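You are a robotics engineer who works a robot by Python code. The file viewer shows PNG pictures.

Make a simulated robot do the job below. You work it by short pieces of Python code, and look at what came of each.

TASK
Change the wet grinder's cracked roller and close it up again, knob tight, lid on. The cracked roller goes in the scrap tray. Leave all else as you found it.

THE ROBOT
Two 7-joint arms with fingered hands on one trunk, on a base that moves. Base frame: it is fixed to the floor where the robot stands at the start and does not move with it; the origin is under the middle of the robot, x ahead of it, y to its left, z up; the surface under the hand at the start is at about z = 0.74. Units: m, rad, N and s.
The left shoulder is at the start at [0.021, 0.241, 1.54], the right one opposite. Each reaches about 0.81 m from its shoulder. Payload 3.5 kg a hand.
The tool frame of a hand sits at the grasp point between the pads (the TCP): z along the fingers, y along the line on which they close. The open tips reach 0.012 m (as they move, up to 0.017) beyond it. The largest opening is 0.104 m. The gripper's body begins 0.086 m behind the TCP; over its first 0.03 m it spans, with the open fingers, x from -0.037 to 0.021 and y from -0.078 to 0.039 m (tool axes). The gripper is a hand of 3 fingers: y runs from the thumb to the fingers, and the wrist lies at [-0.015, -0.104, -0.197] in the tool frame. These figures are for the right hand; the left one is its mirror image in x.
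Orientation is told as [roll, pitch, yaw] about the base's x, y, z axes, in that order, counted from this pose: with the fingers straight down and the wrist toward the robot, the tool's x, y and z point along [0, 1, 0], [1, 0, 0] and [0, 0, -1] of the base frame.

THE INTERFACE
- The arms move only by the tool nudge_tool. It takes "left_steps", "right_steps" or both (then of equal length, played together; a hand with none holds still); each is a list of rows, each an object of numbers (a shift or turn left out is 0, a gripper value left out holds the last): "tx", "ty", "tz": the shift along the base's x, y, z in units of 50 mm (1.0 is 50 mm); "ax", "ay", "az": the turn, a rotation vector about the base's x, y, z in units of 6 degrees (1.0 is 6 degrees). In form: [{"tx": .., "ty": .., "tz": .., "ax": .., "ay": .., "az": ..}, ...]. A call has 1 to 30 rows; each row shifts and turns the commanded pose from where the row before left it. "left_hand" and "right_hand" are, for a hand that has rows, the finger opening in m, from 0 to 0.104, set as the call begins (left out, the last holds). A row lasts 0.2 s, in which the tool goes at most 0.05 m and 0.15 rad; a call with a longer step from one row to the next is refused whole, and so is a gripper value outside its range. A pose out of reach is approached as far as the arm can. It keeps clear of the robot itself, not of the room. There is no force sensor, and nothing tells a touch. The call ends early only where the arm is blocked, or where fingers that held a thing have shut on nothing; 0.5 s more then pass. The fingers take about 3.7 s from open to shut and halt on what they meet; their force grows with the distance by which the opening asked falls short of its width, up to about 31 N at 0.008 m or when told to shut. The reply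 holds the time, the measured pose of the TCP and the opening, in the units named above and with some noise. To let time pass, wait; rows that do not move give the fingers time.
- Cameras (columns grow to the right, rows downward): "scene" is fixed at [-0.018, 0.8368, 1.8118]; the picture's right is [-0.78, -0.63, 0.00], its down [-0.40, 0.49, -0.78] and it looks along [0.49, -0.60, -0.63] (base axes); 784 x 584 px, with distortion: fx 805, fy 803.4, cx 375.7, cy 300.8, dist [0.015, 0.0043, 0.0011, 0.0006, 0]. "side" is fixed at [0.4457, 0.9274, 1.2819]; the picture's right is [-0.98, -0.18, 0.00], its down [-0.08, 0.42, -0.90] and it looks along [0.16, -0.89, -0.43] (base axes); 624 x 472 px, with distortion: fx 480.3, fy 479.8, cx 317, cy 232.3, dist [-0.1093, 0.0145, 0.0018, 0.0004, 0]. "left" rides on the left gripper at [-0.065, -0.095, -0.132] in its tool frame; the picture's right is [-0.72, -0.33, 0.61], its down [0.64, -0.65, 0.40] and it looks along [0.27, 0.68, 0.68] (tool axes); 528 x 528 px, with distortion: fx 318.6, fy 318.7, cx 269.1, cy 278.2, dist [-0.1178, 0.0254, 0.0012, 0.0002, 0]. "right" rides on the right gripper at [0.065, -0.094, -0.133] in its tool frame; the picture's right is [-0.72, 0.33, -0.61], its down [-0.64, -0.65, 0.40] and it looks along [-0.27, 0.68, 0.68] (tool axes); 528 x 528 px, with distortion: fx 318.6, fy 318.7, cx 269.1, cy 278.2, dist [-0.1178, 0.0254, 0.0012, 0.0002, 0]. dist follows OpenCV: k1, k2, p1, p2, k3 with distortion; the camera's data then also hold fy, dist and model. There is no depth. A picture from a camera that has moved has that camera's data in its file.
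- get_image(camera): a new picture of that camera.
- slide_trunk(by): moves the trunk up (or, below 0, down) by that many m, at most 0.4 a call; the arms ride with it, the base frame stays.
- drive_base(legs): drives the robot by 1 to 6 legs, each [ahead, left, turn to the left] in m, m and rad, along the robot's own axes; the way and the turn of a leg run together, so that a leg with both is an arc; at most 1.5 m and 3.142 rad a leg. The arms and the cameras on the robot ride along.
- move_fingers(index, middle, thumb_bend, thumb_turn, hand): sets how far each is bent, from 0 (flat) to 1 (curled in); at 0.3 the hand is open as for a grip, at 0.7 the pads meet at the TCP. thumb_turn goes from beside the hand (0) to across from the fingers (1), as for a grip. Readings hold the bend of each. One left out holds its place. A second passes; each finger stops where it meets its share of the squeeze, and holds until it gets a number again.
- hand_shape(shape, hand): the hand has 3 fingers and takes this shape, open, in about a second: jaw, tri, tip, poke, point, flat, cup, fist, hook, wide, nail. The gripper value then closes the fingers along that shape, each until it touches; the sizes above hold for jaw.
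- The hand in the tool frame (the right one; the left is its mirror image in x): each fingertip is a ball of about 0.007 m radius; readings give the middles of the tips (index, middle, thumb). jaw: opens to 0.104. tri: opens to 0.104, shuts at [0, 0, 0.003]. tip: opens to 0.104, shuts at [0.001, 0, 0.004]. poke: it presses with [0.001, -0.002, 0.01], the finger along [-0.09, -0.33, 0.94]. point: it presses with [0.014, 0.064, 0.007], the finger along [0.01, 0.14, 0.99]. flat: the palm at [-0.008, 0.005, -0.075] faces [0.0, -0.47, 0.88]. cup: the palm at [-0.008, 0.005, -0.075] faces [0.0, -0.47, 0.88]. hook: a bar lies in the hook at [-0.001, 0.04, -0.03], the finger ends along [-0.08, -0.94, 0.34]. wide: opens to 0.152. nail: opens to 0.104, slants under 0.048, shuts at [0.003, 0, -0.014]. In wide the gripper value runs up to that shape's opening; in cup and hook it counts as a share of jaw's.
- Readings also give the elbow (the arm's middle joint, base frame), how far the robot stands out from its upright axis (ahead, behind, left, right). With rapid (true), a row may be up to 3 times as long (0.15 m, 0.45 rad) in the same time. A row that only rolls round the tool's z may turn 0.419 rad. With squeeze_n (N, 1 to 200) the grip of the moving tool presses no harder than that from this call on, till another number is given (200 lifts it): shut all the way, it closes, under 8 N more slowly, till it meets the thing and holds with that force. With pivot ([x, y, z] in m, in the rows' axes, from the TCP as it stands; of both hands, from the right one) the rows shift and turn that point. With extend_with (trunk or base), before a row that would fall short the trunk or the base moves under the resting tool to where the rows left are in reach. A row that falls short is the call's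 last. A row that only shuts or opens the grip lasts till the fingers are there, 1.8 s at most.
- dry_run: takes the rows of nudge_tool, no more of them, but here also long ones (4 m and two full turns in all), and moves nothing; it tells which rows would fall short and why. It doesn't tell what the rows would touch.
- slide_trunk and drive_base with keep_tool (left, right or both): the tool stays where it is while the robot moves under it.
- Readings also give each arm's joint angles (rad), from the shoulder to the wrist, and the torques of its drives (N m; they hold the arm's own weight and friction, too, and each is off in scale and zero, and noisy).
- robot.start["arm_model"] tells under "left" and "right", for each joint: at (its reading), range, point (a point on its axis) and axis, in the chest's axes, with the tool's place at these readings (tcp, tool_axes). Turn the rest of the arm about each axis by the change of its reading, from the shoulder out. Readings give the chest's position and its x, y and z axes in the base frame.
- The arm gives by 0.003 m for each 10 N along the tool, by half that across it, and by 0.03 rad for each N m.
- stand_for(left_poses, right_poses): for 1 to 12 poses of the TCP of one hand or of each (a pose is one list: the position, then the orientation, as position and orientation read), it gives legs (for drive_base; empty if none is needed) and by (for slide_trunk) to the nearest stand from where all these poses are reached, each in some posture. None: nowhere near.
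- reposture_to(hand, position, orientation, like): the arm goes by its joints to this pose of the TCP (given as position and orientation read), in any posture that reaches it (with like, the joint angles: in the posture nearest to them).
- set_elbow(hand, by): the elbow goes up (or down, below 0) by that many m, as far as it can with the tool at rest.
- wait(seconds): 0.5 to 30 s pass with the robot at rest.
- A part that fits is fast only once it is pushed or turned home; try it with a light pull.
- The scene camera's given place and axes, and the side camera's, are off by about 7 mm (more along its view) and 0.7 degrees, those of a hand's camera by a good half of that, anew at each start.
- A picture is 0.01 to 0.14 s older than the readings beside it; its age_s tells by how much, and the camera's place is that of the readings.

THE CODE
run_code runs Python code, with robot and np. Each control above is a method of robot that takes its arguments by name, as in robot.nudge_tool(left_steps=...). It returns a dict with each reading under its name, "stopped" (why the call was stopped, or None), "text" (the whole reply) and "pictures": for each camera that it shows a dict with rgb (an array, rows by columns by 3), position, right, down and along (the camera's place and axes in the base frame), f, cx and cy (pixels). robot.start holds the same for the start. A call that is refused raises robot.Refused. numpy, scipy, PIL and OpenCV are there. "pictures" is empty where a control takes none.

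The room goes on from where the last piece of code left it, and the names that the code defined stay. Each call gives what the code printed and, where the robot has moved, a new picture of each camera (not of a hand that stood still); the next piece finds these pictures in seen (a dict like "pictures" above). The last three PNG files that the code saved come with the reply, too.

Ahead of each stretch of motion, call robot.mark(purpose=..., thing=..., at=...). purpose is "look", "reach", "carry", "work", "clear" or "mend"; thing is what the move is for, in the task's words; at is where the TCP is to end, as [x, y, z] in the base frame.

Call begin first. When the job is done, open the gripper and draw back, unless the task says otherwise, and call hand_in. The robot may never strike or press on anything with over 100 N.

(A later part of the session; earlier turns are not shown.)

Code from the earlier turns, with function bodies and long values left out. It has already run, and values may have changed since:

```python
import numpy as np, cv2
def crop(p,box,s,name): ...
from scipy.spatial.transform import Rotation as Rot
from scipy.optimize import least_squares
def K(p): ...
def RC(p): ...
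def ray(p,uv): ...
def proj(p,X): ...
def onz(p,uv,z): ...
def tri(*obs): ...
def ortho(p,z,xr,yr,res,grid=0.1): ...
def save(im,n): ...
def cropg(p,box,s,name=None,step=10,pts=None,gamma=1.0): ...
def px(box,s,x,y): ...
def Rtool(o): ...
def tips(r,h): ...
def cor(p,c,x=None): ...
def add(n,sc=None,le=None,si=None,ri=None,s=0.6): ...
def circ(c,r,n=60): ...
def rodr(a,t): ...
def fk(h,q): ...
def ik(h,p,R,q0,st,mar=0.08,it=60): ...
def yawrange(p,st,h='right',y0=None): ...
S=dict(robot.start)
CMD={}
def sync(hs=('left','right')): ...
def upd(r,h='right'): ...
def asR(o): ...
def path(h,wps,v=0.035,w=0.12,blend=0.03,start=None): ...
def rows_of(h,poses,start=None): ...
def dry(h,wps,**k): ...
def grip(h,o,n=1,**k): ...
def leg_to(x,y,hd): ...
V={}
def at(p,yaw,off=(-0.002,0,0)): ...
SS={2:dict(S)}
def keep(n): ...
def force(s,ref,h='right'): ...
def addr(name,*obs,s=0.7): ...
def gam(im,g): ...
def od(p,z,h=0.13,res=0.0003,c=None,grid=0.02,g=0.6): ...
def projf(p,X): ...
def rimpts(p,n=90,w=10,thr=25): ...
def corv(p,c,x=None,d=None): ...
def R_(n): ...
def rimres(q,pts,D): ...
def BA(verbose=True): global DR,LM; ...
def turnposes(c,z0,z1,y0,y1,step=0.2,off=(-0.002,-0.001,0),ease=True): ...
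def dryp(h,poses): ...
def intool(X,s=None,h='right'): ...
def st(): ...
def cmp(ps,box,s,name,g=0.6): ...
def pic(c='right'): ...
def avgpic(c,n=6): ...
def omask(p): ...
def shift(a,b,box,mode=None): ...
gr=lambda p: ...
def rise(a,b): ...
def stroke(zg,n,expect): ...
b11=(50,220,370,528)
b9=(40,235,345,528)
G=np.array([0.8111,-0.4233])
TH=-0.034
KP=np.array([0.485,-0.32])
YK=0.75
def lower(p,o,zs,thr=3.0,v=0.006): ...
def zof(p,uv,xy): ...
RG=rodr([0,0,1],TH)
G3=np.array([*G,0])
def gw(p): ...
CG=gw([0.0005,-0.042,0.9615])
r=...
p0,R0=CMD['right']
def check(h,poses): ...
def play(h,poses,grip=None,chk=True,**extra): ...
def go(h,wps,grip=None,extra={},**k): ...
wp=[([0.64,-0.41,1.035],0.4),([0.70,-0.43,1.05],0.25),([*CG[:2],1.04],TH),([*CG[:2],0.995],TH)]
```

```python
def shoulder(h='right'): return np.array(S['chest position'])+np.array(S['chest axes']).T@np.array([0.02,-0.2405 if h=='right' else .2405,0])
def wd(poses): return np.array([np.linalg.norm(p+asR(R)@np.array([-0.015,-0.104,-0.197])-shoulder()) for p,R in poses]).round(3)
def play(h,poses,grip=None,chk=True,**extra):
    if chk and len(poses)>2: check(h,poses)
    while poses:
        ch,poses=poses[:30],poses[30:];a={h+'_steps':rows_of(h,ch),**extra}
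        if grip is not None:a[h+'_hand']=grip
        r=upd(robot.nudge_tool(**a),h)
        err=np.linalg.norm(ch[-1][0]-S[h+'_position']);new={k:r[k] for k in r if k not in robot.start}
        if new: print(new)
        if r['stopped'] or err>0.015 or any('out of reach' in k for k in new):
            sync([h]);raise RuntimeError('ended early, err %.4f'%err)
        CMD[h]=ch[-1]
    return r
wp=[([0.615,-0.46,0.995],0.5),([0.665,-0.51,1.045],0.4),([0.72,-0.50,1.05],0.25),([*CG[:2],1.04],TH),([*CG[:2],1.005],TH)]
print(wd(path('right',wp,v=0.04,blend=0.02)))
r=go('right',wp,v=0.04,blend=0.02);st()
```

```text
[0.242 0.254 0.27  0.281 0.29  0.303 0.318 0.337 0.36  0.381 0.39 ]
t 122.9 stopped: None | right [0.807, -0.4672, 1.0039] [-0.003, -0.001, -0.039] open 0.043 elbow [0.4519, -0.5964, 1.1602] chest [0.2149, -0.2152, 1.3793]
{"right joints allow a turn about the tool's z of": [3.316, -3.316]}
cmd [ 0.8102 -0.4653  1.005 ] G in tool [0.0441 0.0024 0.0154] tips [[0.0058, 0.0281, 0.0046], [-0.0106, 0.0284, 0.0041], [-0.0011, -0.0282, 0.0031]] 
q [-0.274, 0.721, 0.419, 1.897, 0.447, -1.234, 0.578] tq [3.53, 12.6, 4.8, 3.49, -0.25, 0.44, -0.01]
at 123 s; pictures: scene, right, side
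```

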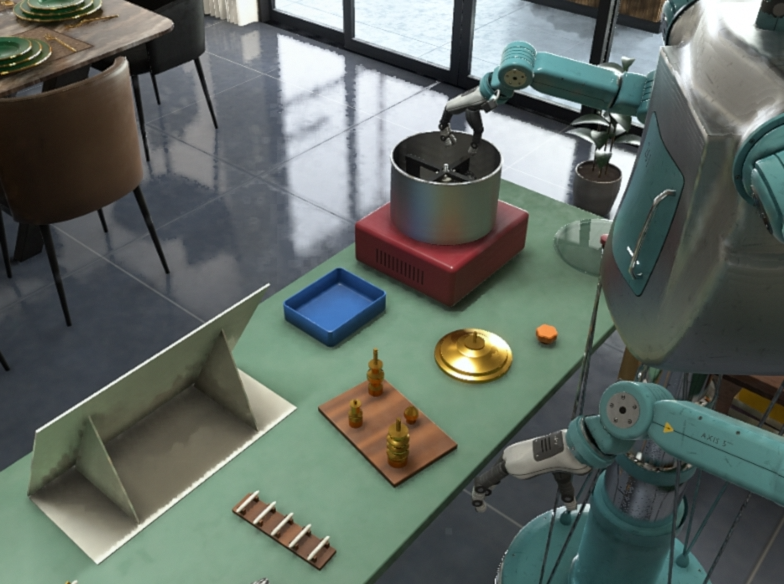

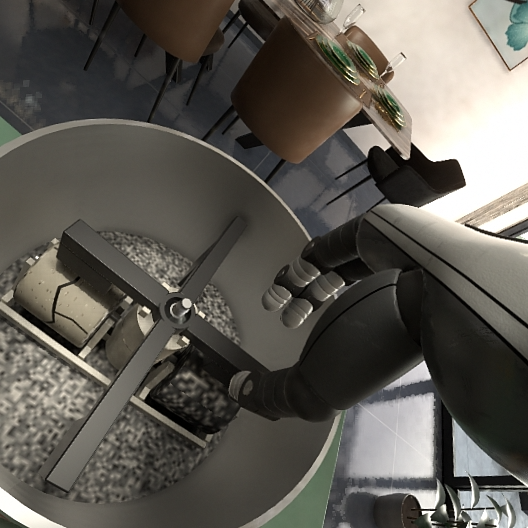

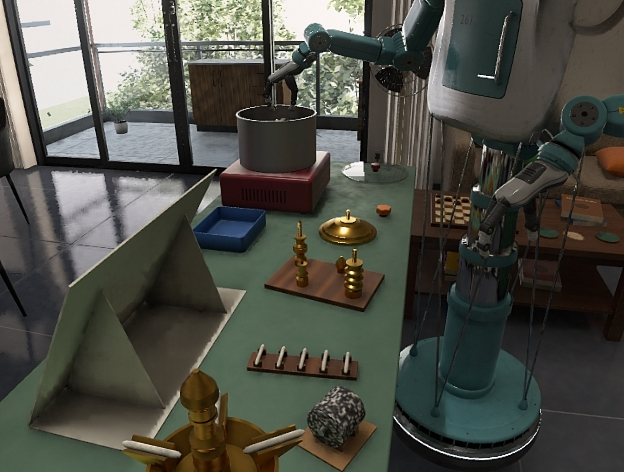

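```python
keep(30)
def resync(k=0.7,h='right'):
    p,R=CMD[h];d=Rot.from_matrix(Rtool(S[h+'_orientation'])@R.T).as_rotvec()
    CMD[h]=(p+k*(np.array(S[h+'_position'])-p),Rot.from_rotvec(k*d).as_matrix()@R)
resync(0.8)
go('right',[(CG,TH)],v=0.015);st();ref=dict(S)
V[31]={'right':pic()};SS[31]=dict(S)
CR=np.array([[-.0064,.0777,0],[.0064,.0777,0],[-.0064,-.0777,0],[.0064,-.0777,0],[-.1033,.0053,0],[-.1033,-.0053,0],[.1033,.0053,0],[.1033,-.0053,0]])
pts=np.vstack([gw(CR+[0,0,.9642]),LM['stud'],tips(S,'right')])
cropg(R_(31),(0,150,350,528),3,'a.png',20,pts,gamma=0.5)
if np.linalg.norm(CG-S['right_position'])<0.0025:
    grip('right',0.0,squeeze_n=16);st();print(force(S,ref))
```

```text
t 124.0 stopped: None | right [0.8103, -0.4652, 0.9602] [-0.001, -0.003, -0.037] open 0.043 elbow [0.445, -0.584, 1.151] chest [0.2149, -0.215, 1.3793]
{"right joints allow a turn about the tool's z of": [2.793, -2.269]}
cmd [ 0.8102 -0.4653  0.9615] G in tool [ 0.0419 -0.0007 -0.0282] tips [[0.0058, 0.0281, 0.0046], [-0.0106, 0.0284, 0.0041], [-0.0011, -0.0282, 0.0031]] 
q [-0.25, 0.672, 0.353, 1.785, 0.389, -1.117, 0.562] tq [3.49, 12.0, 4.73, 3.71, -0.17, 0.4, -0.03]
t 126.1 stopped: None | right [0.8103, -0.4654, 0.9602] [-0.003, -0.002, -0.038] open 0.0124 elbow [0.445, -0.584, 1.151] chest [0.2149, -0.215, 1.3793]
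cmd [ 0.8102 -0.4653  0.9615] G in tool [ 0.042  -0.0007 -0.0283] tips [[0.0069, 0.0108, 0.0025], [-0.0107, 0.0123, 0.0028], [0.0001, -0.0121, 0.0022]] 
q [-0.25, 0.672, 0.353, 1.787, 0.389, -1.117, 0.562] tq [2.93, 12.25, 4.63, 4.0, -0.16, 0.38, 0.02]
[ 0.7  0.  -0.6]
at 126 s; pictures: scene, right, side, a.png
```

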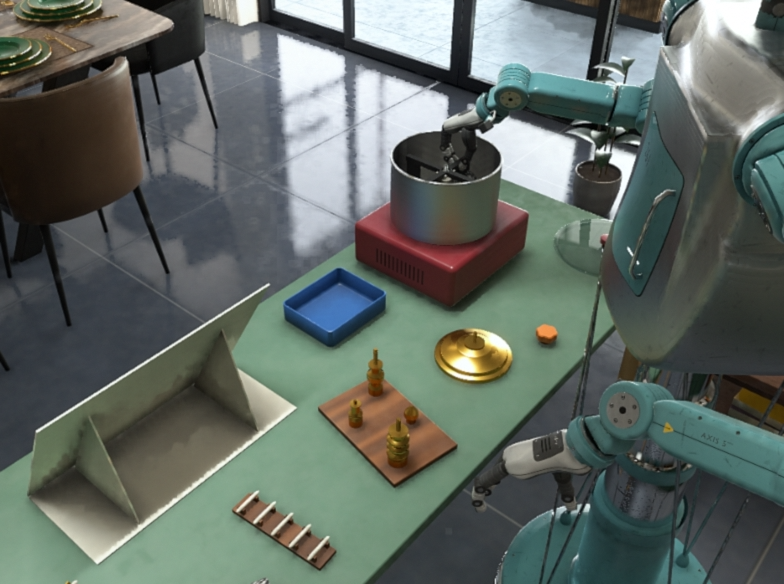

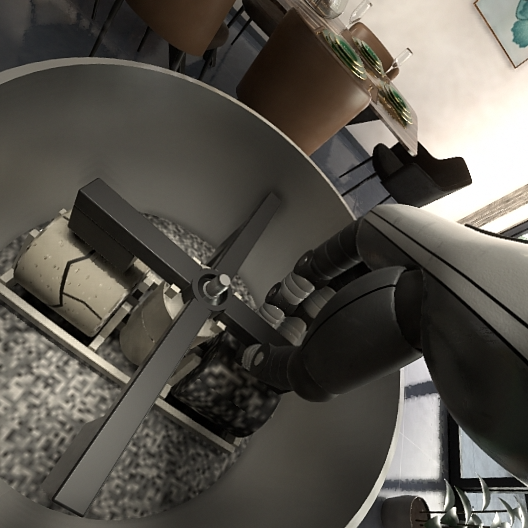

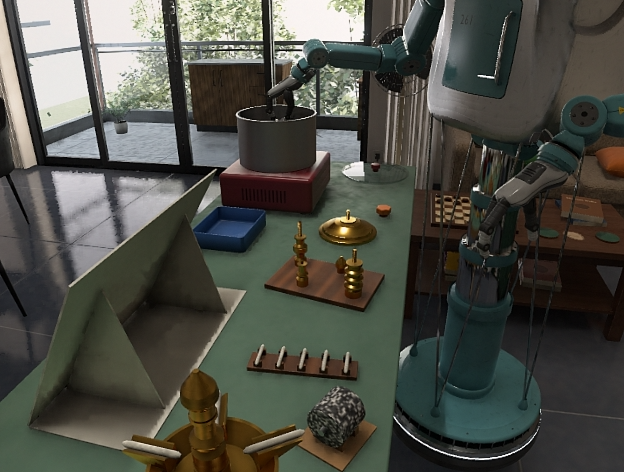

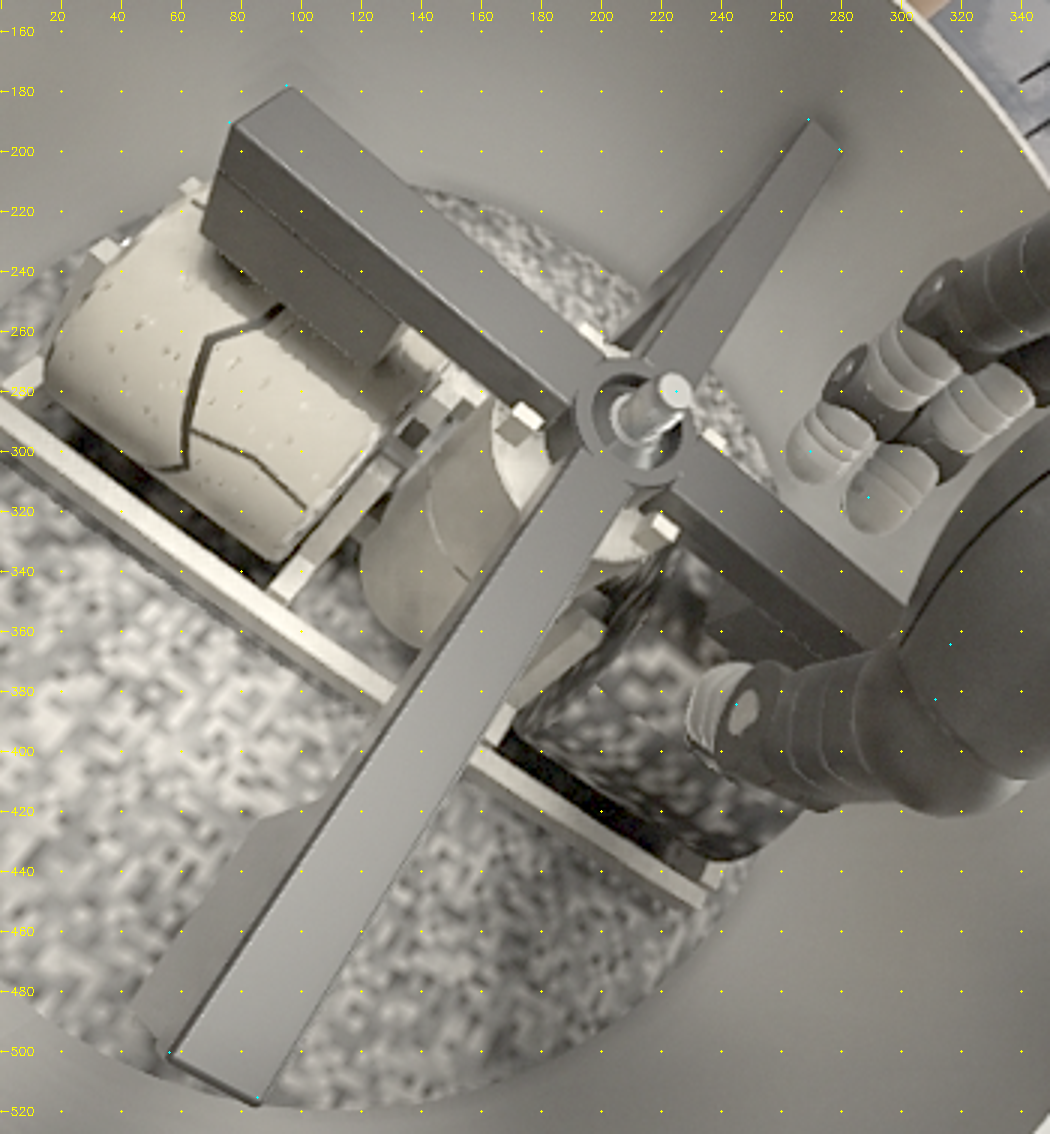

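```python
keep(32);ref=dict(S)
robot.mark(purpose='carry',thing='wiper cross piece over the rollers',at=[0.61,-0.45,0.83])
go('right',[(CG+[0,0,0.008],TH)],v=0.004);F=force(S,ref);print(F)
if F[2]>-7:
    go('right',[(CG+[0,0,0.04],TH)],v=0.007);print(force(S,ref))
st()
```

```text
t 127.0 stopped: None | right [0.8098, -0.4639, 0.9685] [-0.003, -0.002, -0.038] open 0.0109 elbow [0.4518, -0.5832, 1.149] chest [0.215, -0.2151, 1.3793]
{"right joints allow a turn about the tool's z of": [2.793, -2.443]}
[ 0.4  0.2 -0.8]
t 128.7 stopped: None | right [0.8095, -0.464, 1.0011] [-0.003, -0.002, -0.038] open 0.0109 elbow [0.4558, -0.5913, 1.1607] chest [0.215, -0.2151, 1.3793]
{"right joints allow a turn about the tool's z of": [3.316, -3.142]}
[-0.7  0.1 -0.3]
cmd [ 0.8102 -0.4653  1.0015] G in tool [0.0408 0.     0.0126] tips [[0.0075, 0.0112, 0.0038], [-0.0112, 0.0106, 0.0031], [0.0001, -0.0121, 0.0022]] 
q [-0.25, 0.716, 0.4, 1.88, 0.435, -1.232, 0.574] tq [4.15, 13.29, 4.72, 3.59, -0.17, 0.44, 0.02]
at 129 s; pictures: scene, right, side
```

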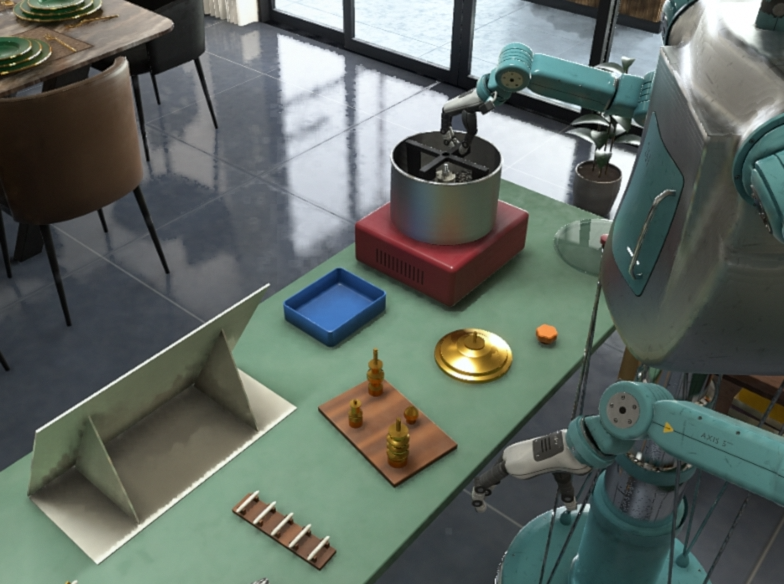

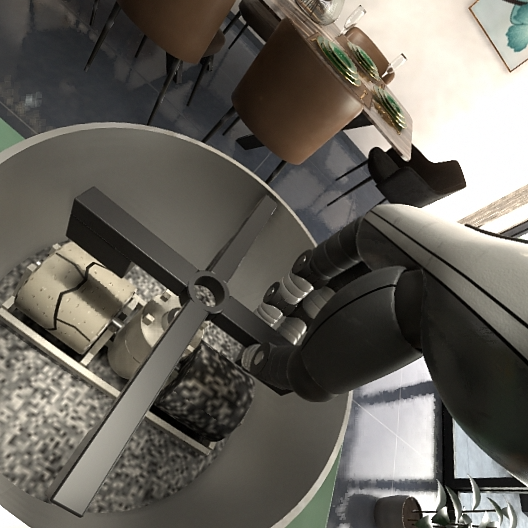

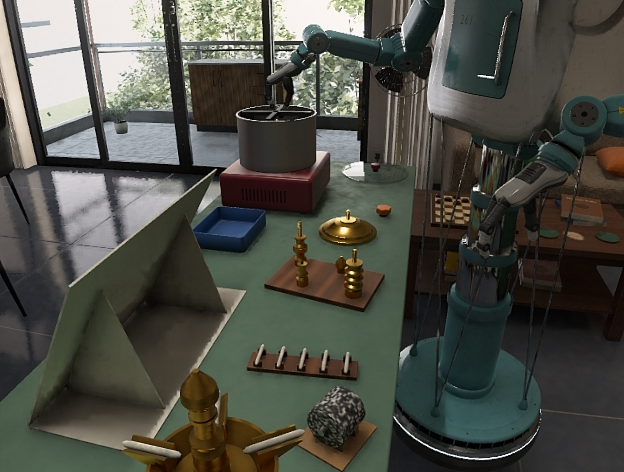

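```python
keep(33)
bx=(30,170,320,528);cropg(R_(33),bx,3.5,'a.png',20,gamma=0.55);
```

```text
at 129 s; pictures: a.png
```

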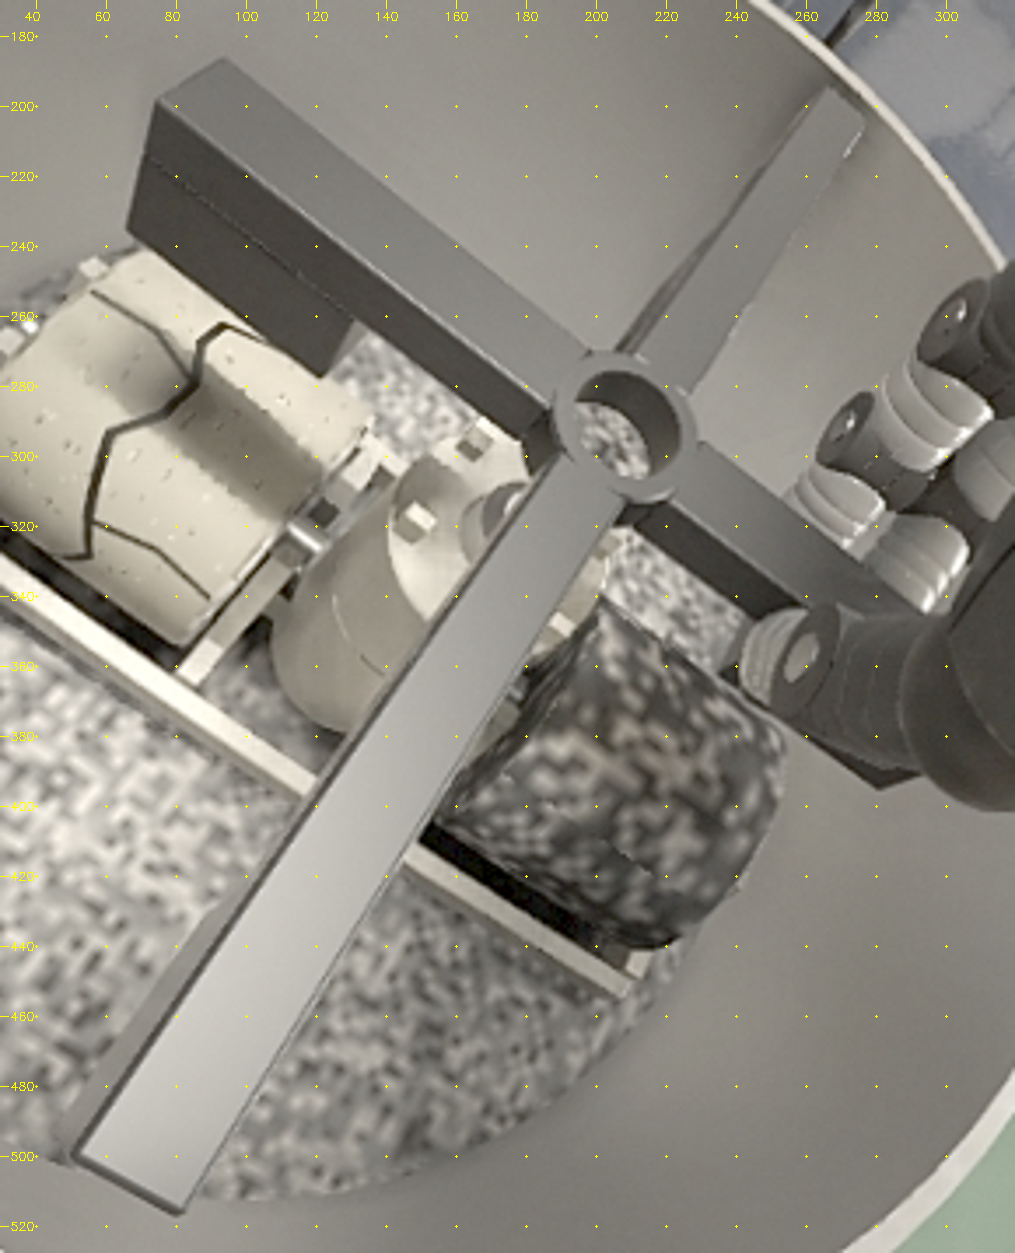

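```python
CM={'L1':CR[0],'L2':CR[1],'N1':CR[4],'N2':CR[5],'F1':CR[6],'F2':CR[7],'hub':np.zeros(3),'padL':np.array([-.0062,.0777,-.032]),'padR':np.array([-.0062,-.0777,-.032])}
def pnp(p,model,obs,t0,R0):
    X=np.array([model[k] for k in obs]);U=np.array(list(obs.values()))
    f=lambda x:(projf(p,X@(Rot.from_rotvec(x[:3]).as_matrix()@R0).T+t0+x[3:])-U).ravel()
    s=least_squares(f,np.zeros(6),x_scale=.01,loss='soft_l1');print('res',s.fun.round(1))
    return t0+s.x[3:],Rot.from_rotvec(s.x[:3]).as_matrix()@R0
def eul(R): return np.degrees(Rot.from_matrix(R).as_euler('xyz')).round(1)
o={k:px(bx,3.5,*v) for k,v in dict(L1=(157,101),L2=(224,58),N1=(77,1153),N2=(182,1211),F1=(831,84),F2=(864,121),hub=(629,426),padL=(126,229),padR=(879,789)).items()}
tc,Rc=pnp(R_(33),CM,o,gw([0,0,1.003]),RG);print(tc,eul(Rc))
def inhand(t,R,s=None):
    s=s or S;Rt=Rtool(s['right_orientation']);return Rt.T@(t-s['right_position']),Rt.T@R
def handfor(t,R,H):
    Rt=R@H[1].T;return np.array(t)-Rt@H[0],Rt
HC=inhand(tc,Rc);print(HC[0])
ZT=0.7405;TILT=np.arctan2(0.050,0.075)
Rp=rodr([0,0,1],np.pi/2+TH)@rodr([1,0,0],-TILT)
foot=np.array([0.615,-0.445,ZT]);tp=foot-Rp@np.array([0,0.0027,-0.082])
for k,v in dict(blN=[-.104,.0027,-.082],blF=[.104,.0027,-.082],pad=[0,.0777,-.032],up=[0,-.0777,-.032],upt=[0,-.0777,0]).items():print(k,tp+Rp@v)
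PK=handfor(tp,Rp,HC);print(PK[0],eul(PK[1]@asR(0.).T))
wp=[(CG+[0,0,0.15],TH),handfor([0.72,-0.47,1.115],rodr([0,0,1],1.0),HC),handfor([0.60,-0.475,1.10],rodr([0,0,1],np.pi/2+TH),HC),handfor([0.565,-0.46,1.0],rodr([0,0,1],np.pi/2+TH)@rodr([1,0,0],-TILT*.35),HC),handfor(tp+[0,0,0.06],Rp,HC),handfor(tp+[0,0,0.015],Rp,HC)]
ps=path('right',wp,v=0.03,w=0.11,blend=0.02);print(wd(ps));check('right',ps)
```

```text
res [-0.  -0.4 -0.4 -0.2  0.3  0.3 -0.2 -0.2 -0.4  0.8  0.9 -0.3 -0.2 -0.3  0.4  0.6 -0.3  0. ]
[ 0.8108 -0.4199  1.0025] [-3.7  1.4 -2.7]
[ 0.0441 -0.0004 -0.0015]
blN [ 0.6115 -0.5489  0.7405]
blF [ 0.6185 -0.3411  0.7405]
pad [ 0.5249 -0.4419  0.7405]
up [ 0.6541 -0.4463  0.8267]
upt [ 0.6364 -0.4457  0.8533]
[ 0.6106 -0.4441  0.8311] [-30.2  -1.1  89.2]
[0.384 0.372 0.363 0.355 0.354 0.356 0.359 0.365 0.371 0.379 0.387 0.396 0.405 0.409 0.402 0.393 0.383 0.372 0.362 0.348 0.339 0.335 0.336 0.345
 0.359 0.379 0.404 0.416]
at 129 s; pictures: scene, side
```

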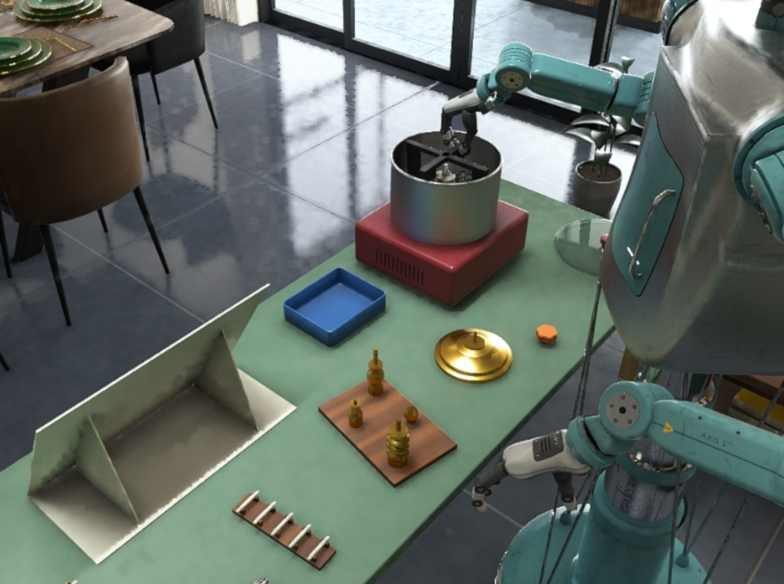

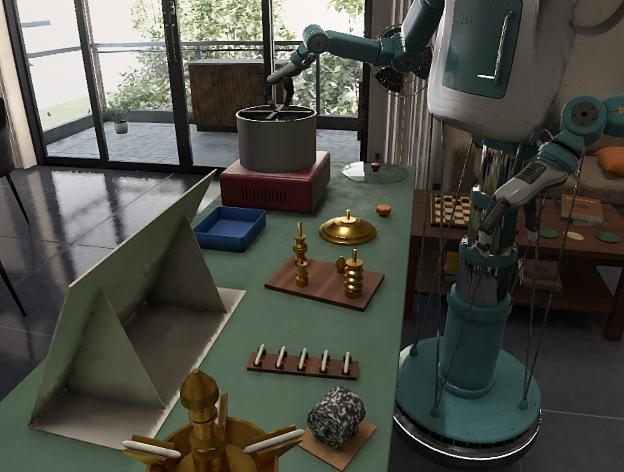

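```python
CP=np.array([[sx*x,0,z] for sx in(-1,1) for x in(.068,.104) for z in(0,-.04,-.082)]+[[0,sy*y,z] for sy in(-1,1) for y in(.04,.0777) for z in(0,-.032)])
def clear_of(X):
    r=np.linalg.norm(X[:,:2]-G,axis=1);d1=np.hypot(np.maximum(np.abs(r-.1138)-.0025,0),np.maximum(X[:,2]-.998,0))
    L=(X-G3)@RG;d2=np.linalg.norm(np.maximum(np.stack([np.abs(L[:,0])-.132,np.abs(L[:,1])-.15,L[:,2]-.845],1),0),axis=1)
    return min(d1.min(),d2.min())
def objpts(p,R,H,M): return p+(H[0]+M@H[1].T)@R.T
cl=np.array([clear_of(objpts(p,R,HC,CP)) for p,R in ps]);print(cl.round(3))
assert cl[5:].min()>0.015
play('right',ps);st()
```

```text
[0.005 0.005 0.005 0.023 0.035 0.037 0.037 0.036 0.036 0.038 0.043 0.048 0.055 0.059 0.037 0.029 0.046 0.073 0.068 0.053 0.046 0.05  0.049 0.046
 0.044 0.043 0.027 0.024]
t 134.7 stopped: None | right [0.6114, -0.4442, 0.8447] [-0.525, -0.023, 1.555] open 0.0108 elbow [0.2674, -0.561, 1.1428] chest [0.2149, -0.2151, 1.3796]
{"right joints allow a turn about the tool's z of": [0.698, -4.363]}
cmd [ 0.6106 -0.4441  0.8461] G in tool [-0.2442  0.0274 -0.0239] tips [[0.0052, 0.0111, 0.0041], [-0.0112, 0.0106, 0.0031], [0.0006, -0.0131, 0.0034]] 
q [-0.682, 0.223, 0.52, 1.742, 1.405, -0.82, -2.115] tq [-1.7, 5.68, 3.12, 3.9, 0.37, 0.06, 0.04]
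at 135 s; pictures: scene, right, side
```

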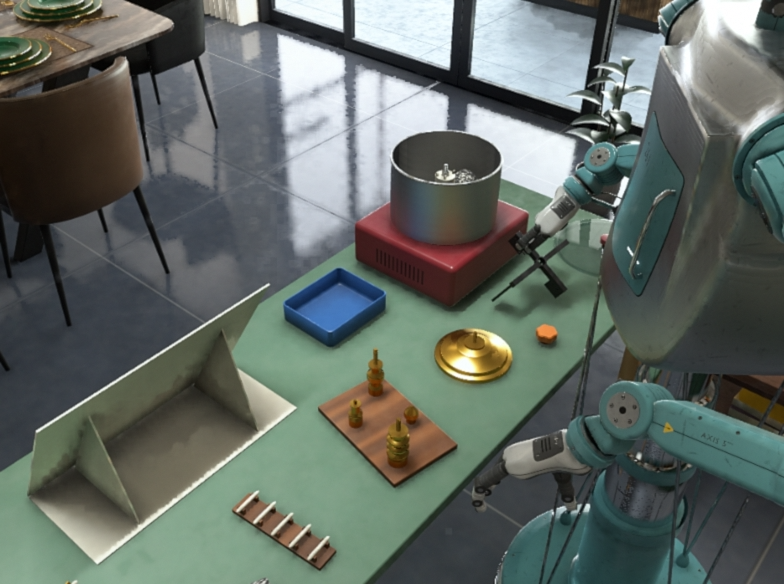

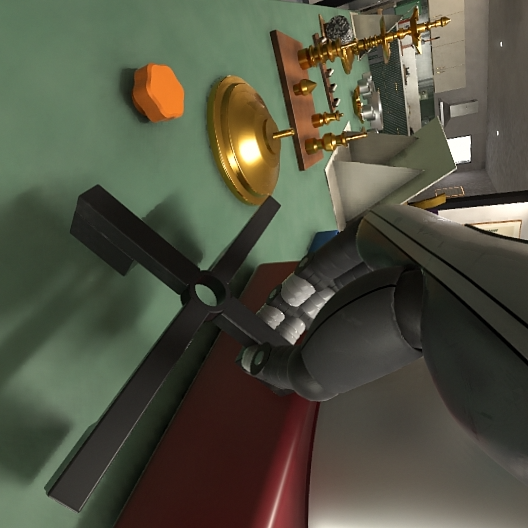

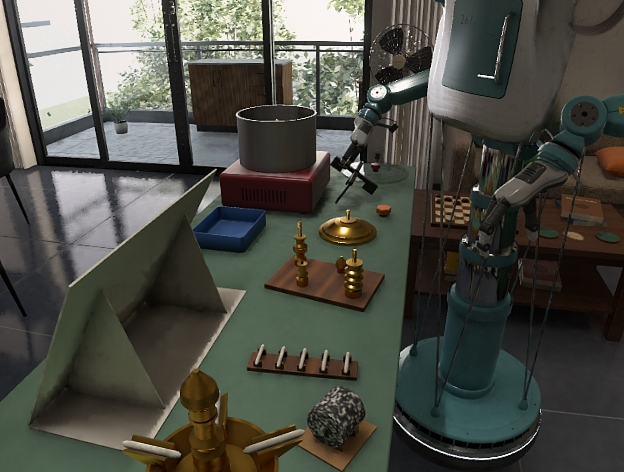

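```python
keep(34)
print(lower(PK[0][:2],PK[1],(0.834,0.831,0.829),thr=1.5));st()
V[35]={c:pic(c) for c in('right','scene','side')};SS[35]=dict(S)
cropg(R_(35),bx,3.5,'a.png',20,gamma=0.5)
cropg(V[35]['scene'],(480,215,590,315),9,'b.png',20,gamma=0.7);
```

```text
t 135.9 stopped: None | right [0.6096, -0.4443, 0.8333] [-0.524, -0.024, 1.554] open 0.0108 elbow [0.2735, -0.5588, 1.1377] chest [0.215, -0.2151, 1.3796]
{"right joints allow a turn about the tool's z of": [0.698, -4.363]}
  z 0.834 F [ 0.6  0.1 -0.9]
t 136.4 stopped: None | right [0.6096, -0.4426, 0.8314] [-0.532, -0.017, 1.557] open 0.0108 elbow [0.2723, -0.5605, 1.1369] chest [0.215, -0.215, 1.3796]
{"right joints allow a turn about the tool's z of": [0.698, -4.363]}
  z 0.831 F [ 0.5  0.2 -0.5]
t 136.8 stopped: None | right [0.6112, -0.4435, 0.8301] [-0.533, -0.015, 1.556] open 0.0108 elbow [0.2723, -0.5584, 1.1353] chest [0.2148, -0.2149, 1.3796]
{"right joints allow a turn about the tool's z of": [0.698, -4.363]}
  z 0.829 F [-0.2 -0.4  3.7]
True
cmd [ 0.6106 -0.4441  0.829 ] G in tool [-0.2521  0.0255 -0.0346] tips [[0.0052, 0.0111, 0.0041], [-0.0112, 0.0106, 0.0031], [-0.0002, -0.0118, 0.0034]] 
q [-0.653, 0.213, 0.504, 1.681, 1.415, -0.801, -2.173] tq [-2.44, 5.02, 2.42, 2.66, 0.21, 0.02, 0.03]
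at 137 s; pictures: scene, right, side, a.png, b.png
```

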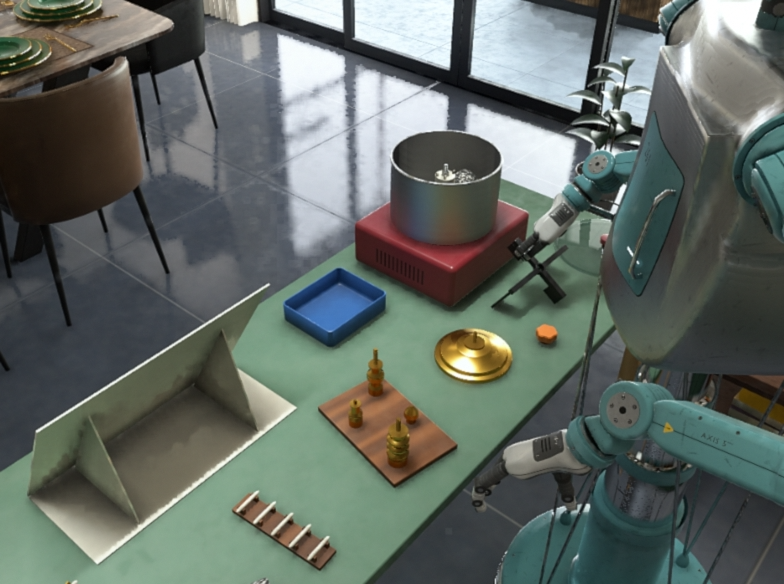

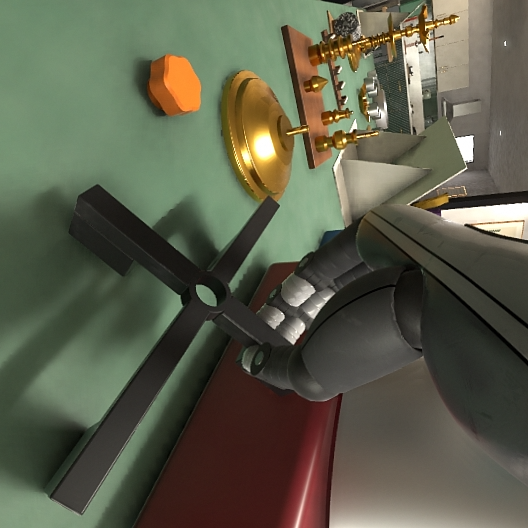

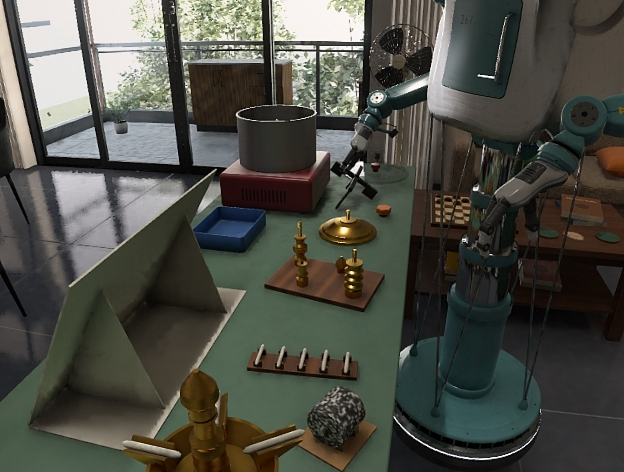

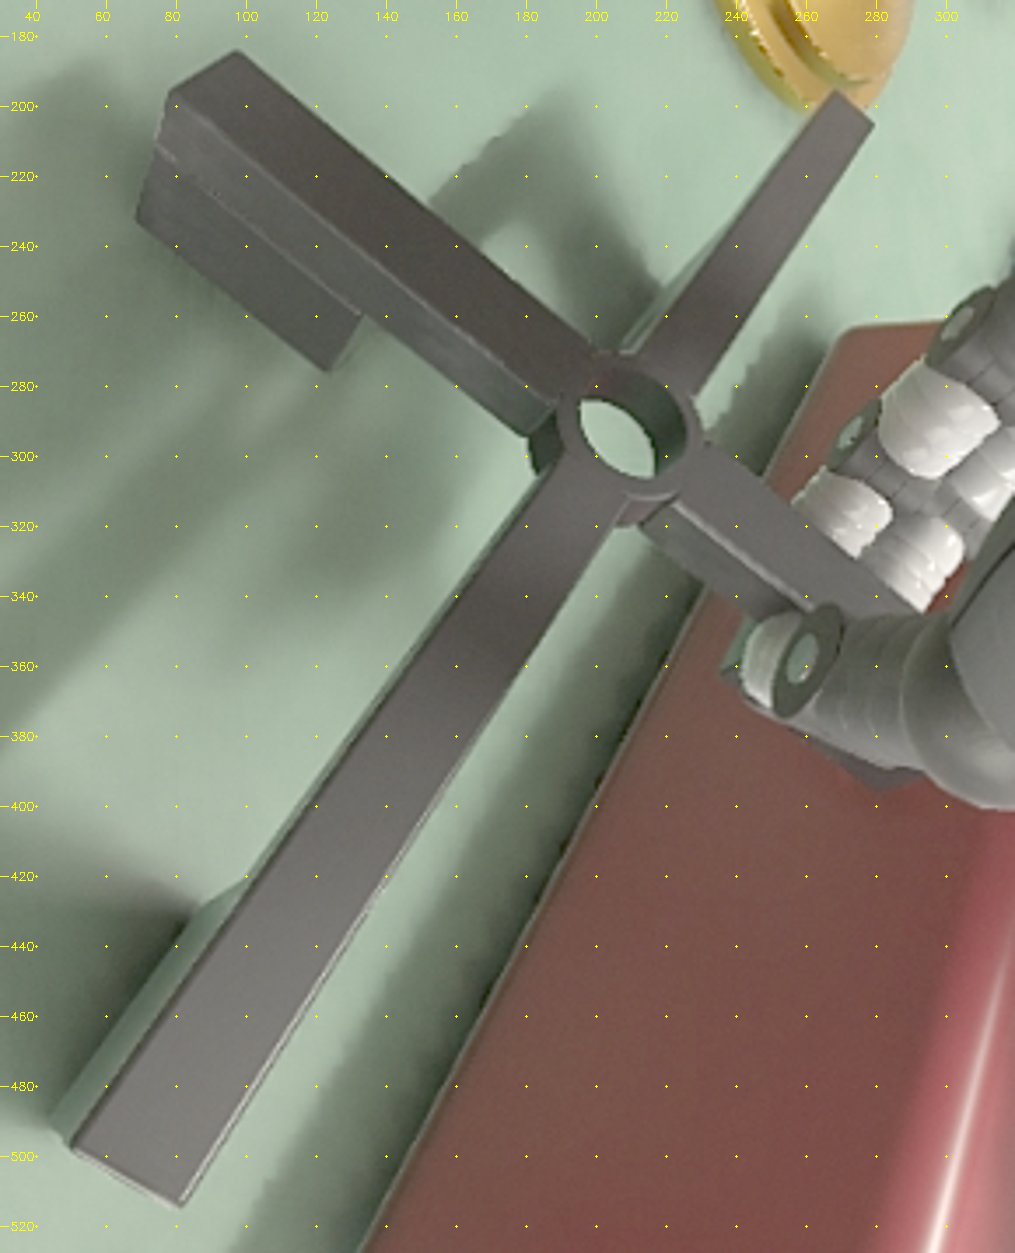

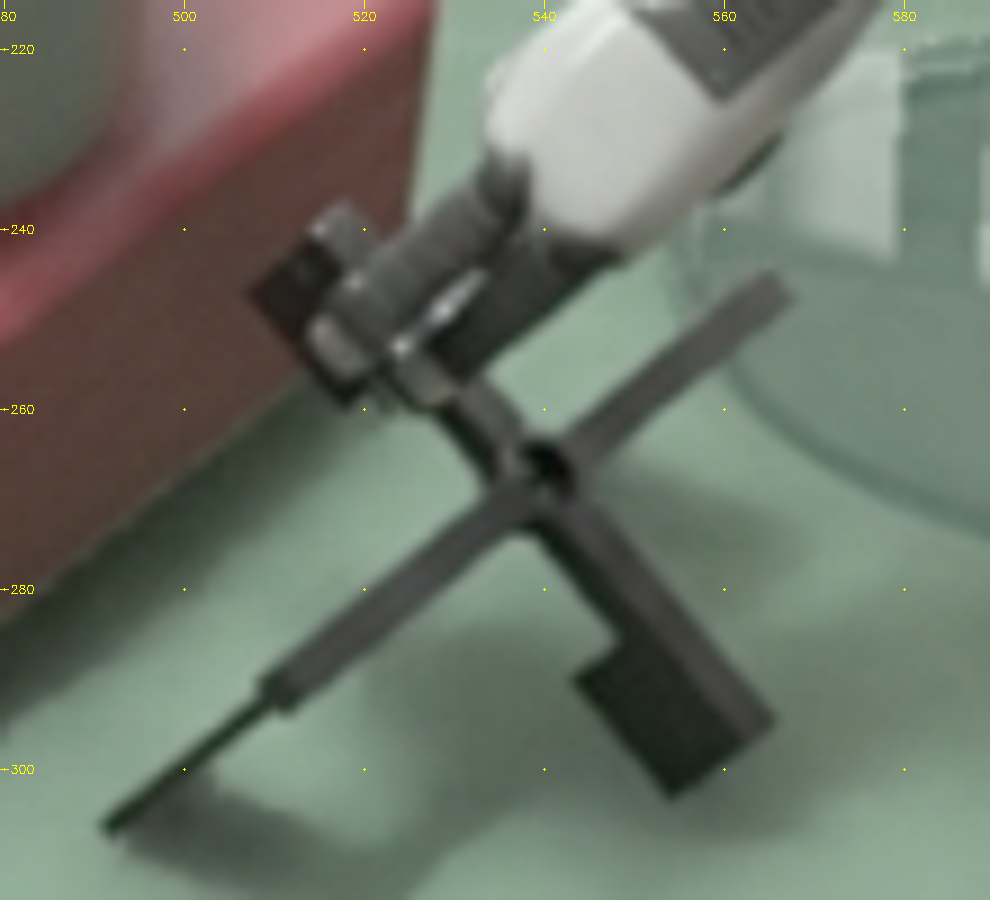

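```python
robot.mark(purpose='clear',thing='wiper cross piece over the rollers',at=list(PK[0]-PK[1][:,2]*0.05))
grip('right',0.044)
V[36]={c:pic(c) for c in('right','scene','side')};SS[36]=dict(S)
def rollerpts(t,R,r=0.031,L=0.054,pr=0.0045,pl=0.009,n=48):
    a=np.linspace(0,2*np.pi,n,endpoint=False);o=[]
    for s in(-1,1):
        o.append(np.stack([r*np.cos(a),0*a+s*L/2,r*np.sin(a)],1));o.append(np.stack([pr*np.cos(a),0*a+s*(L/2+pl),pr*np.sin(a)],1)[::4])
    return np.array(t)+np.vstack(o)@R.T
RO=gw([0,0.0595,0.899]);pts=rollerpts(RO,RG)
c33=(0,225,170,385);cropg(R_(33),c33,7,'a.png',20,pts,gamma=0.7)
c11=(55,370,215,528);cropg(R_(11),c11,7,'b.png',20,pts,gamma=0.6)
c8=(115,385,255,528);cropg(R_(8),c8,7,'c.png',20,pts,gamma=0.5);
```

```text
t 138.4 stopped: None | right [0.6105, -0.4439, 0.8293] [-0.531, -0.016, 1.554] open 0.043 elbow [0.2723, -0.5584, 1.1353] chest [0.2149, -0.2151, 1.3796]
at 138 s; pictures: scene, right, side, a.png, b.png, c.png
```

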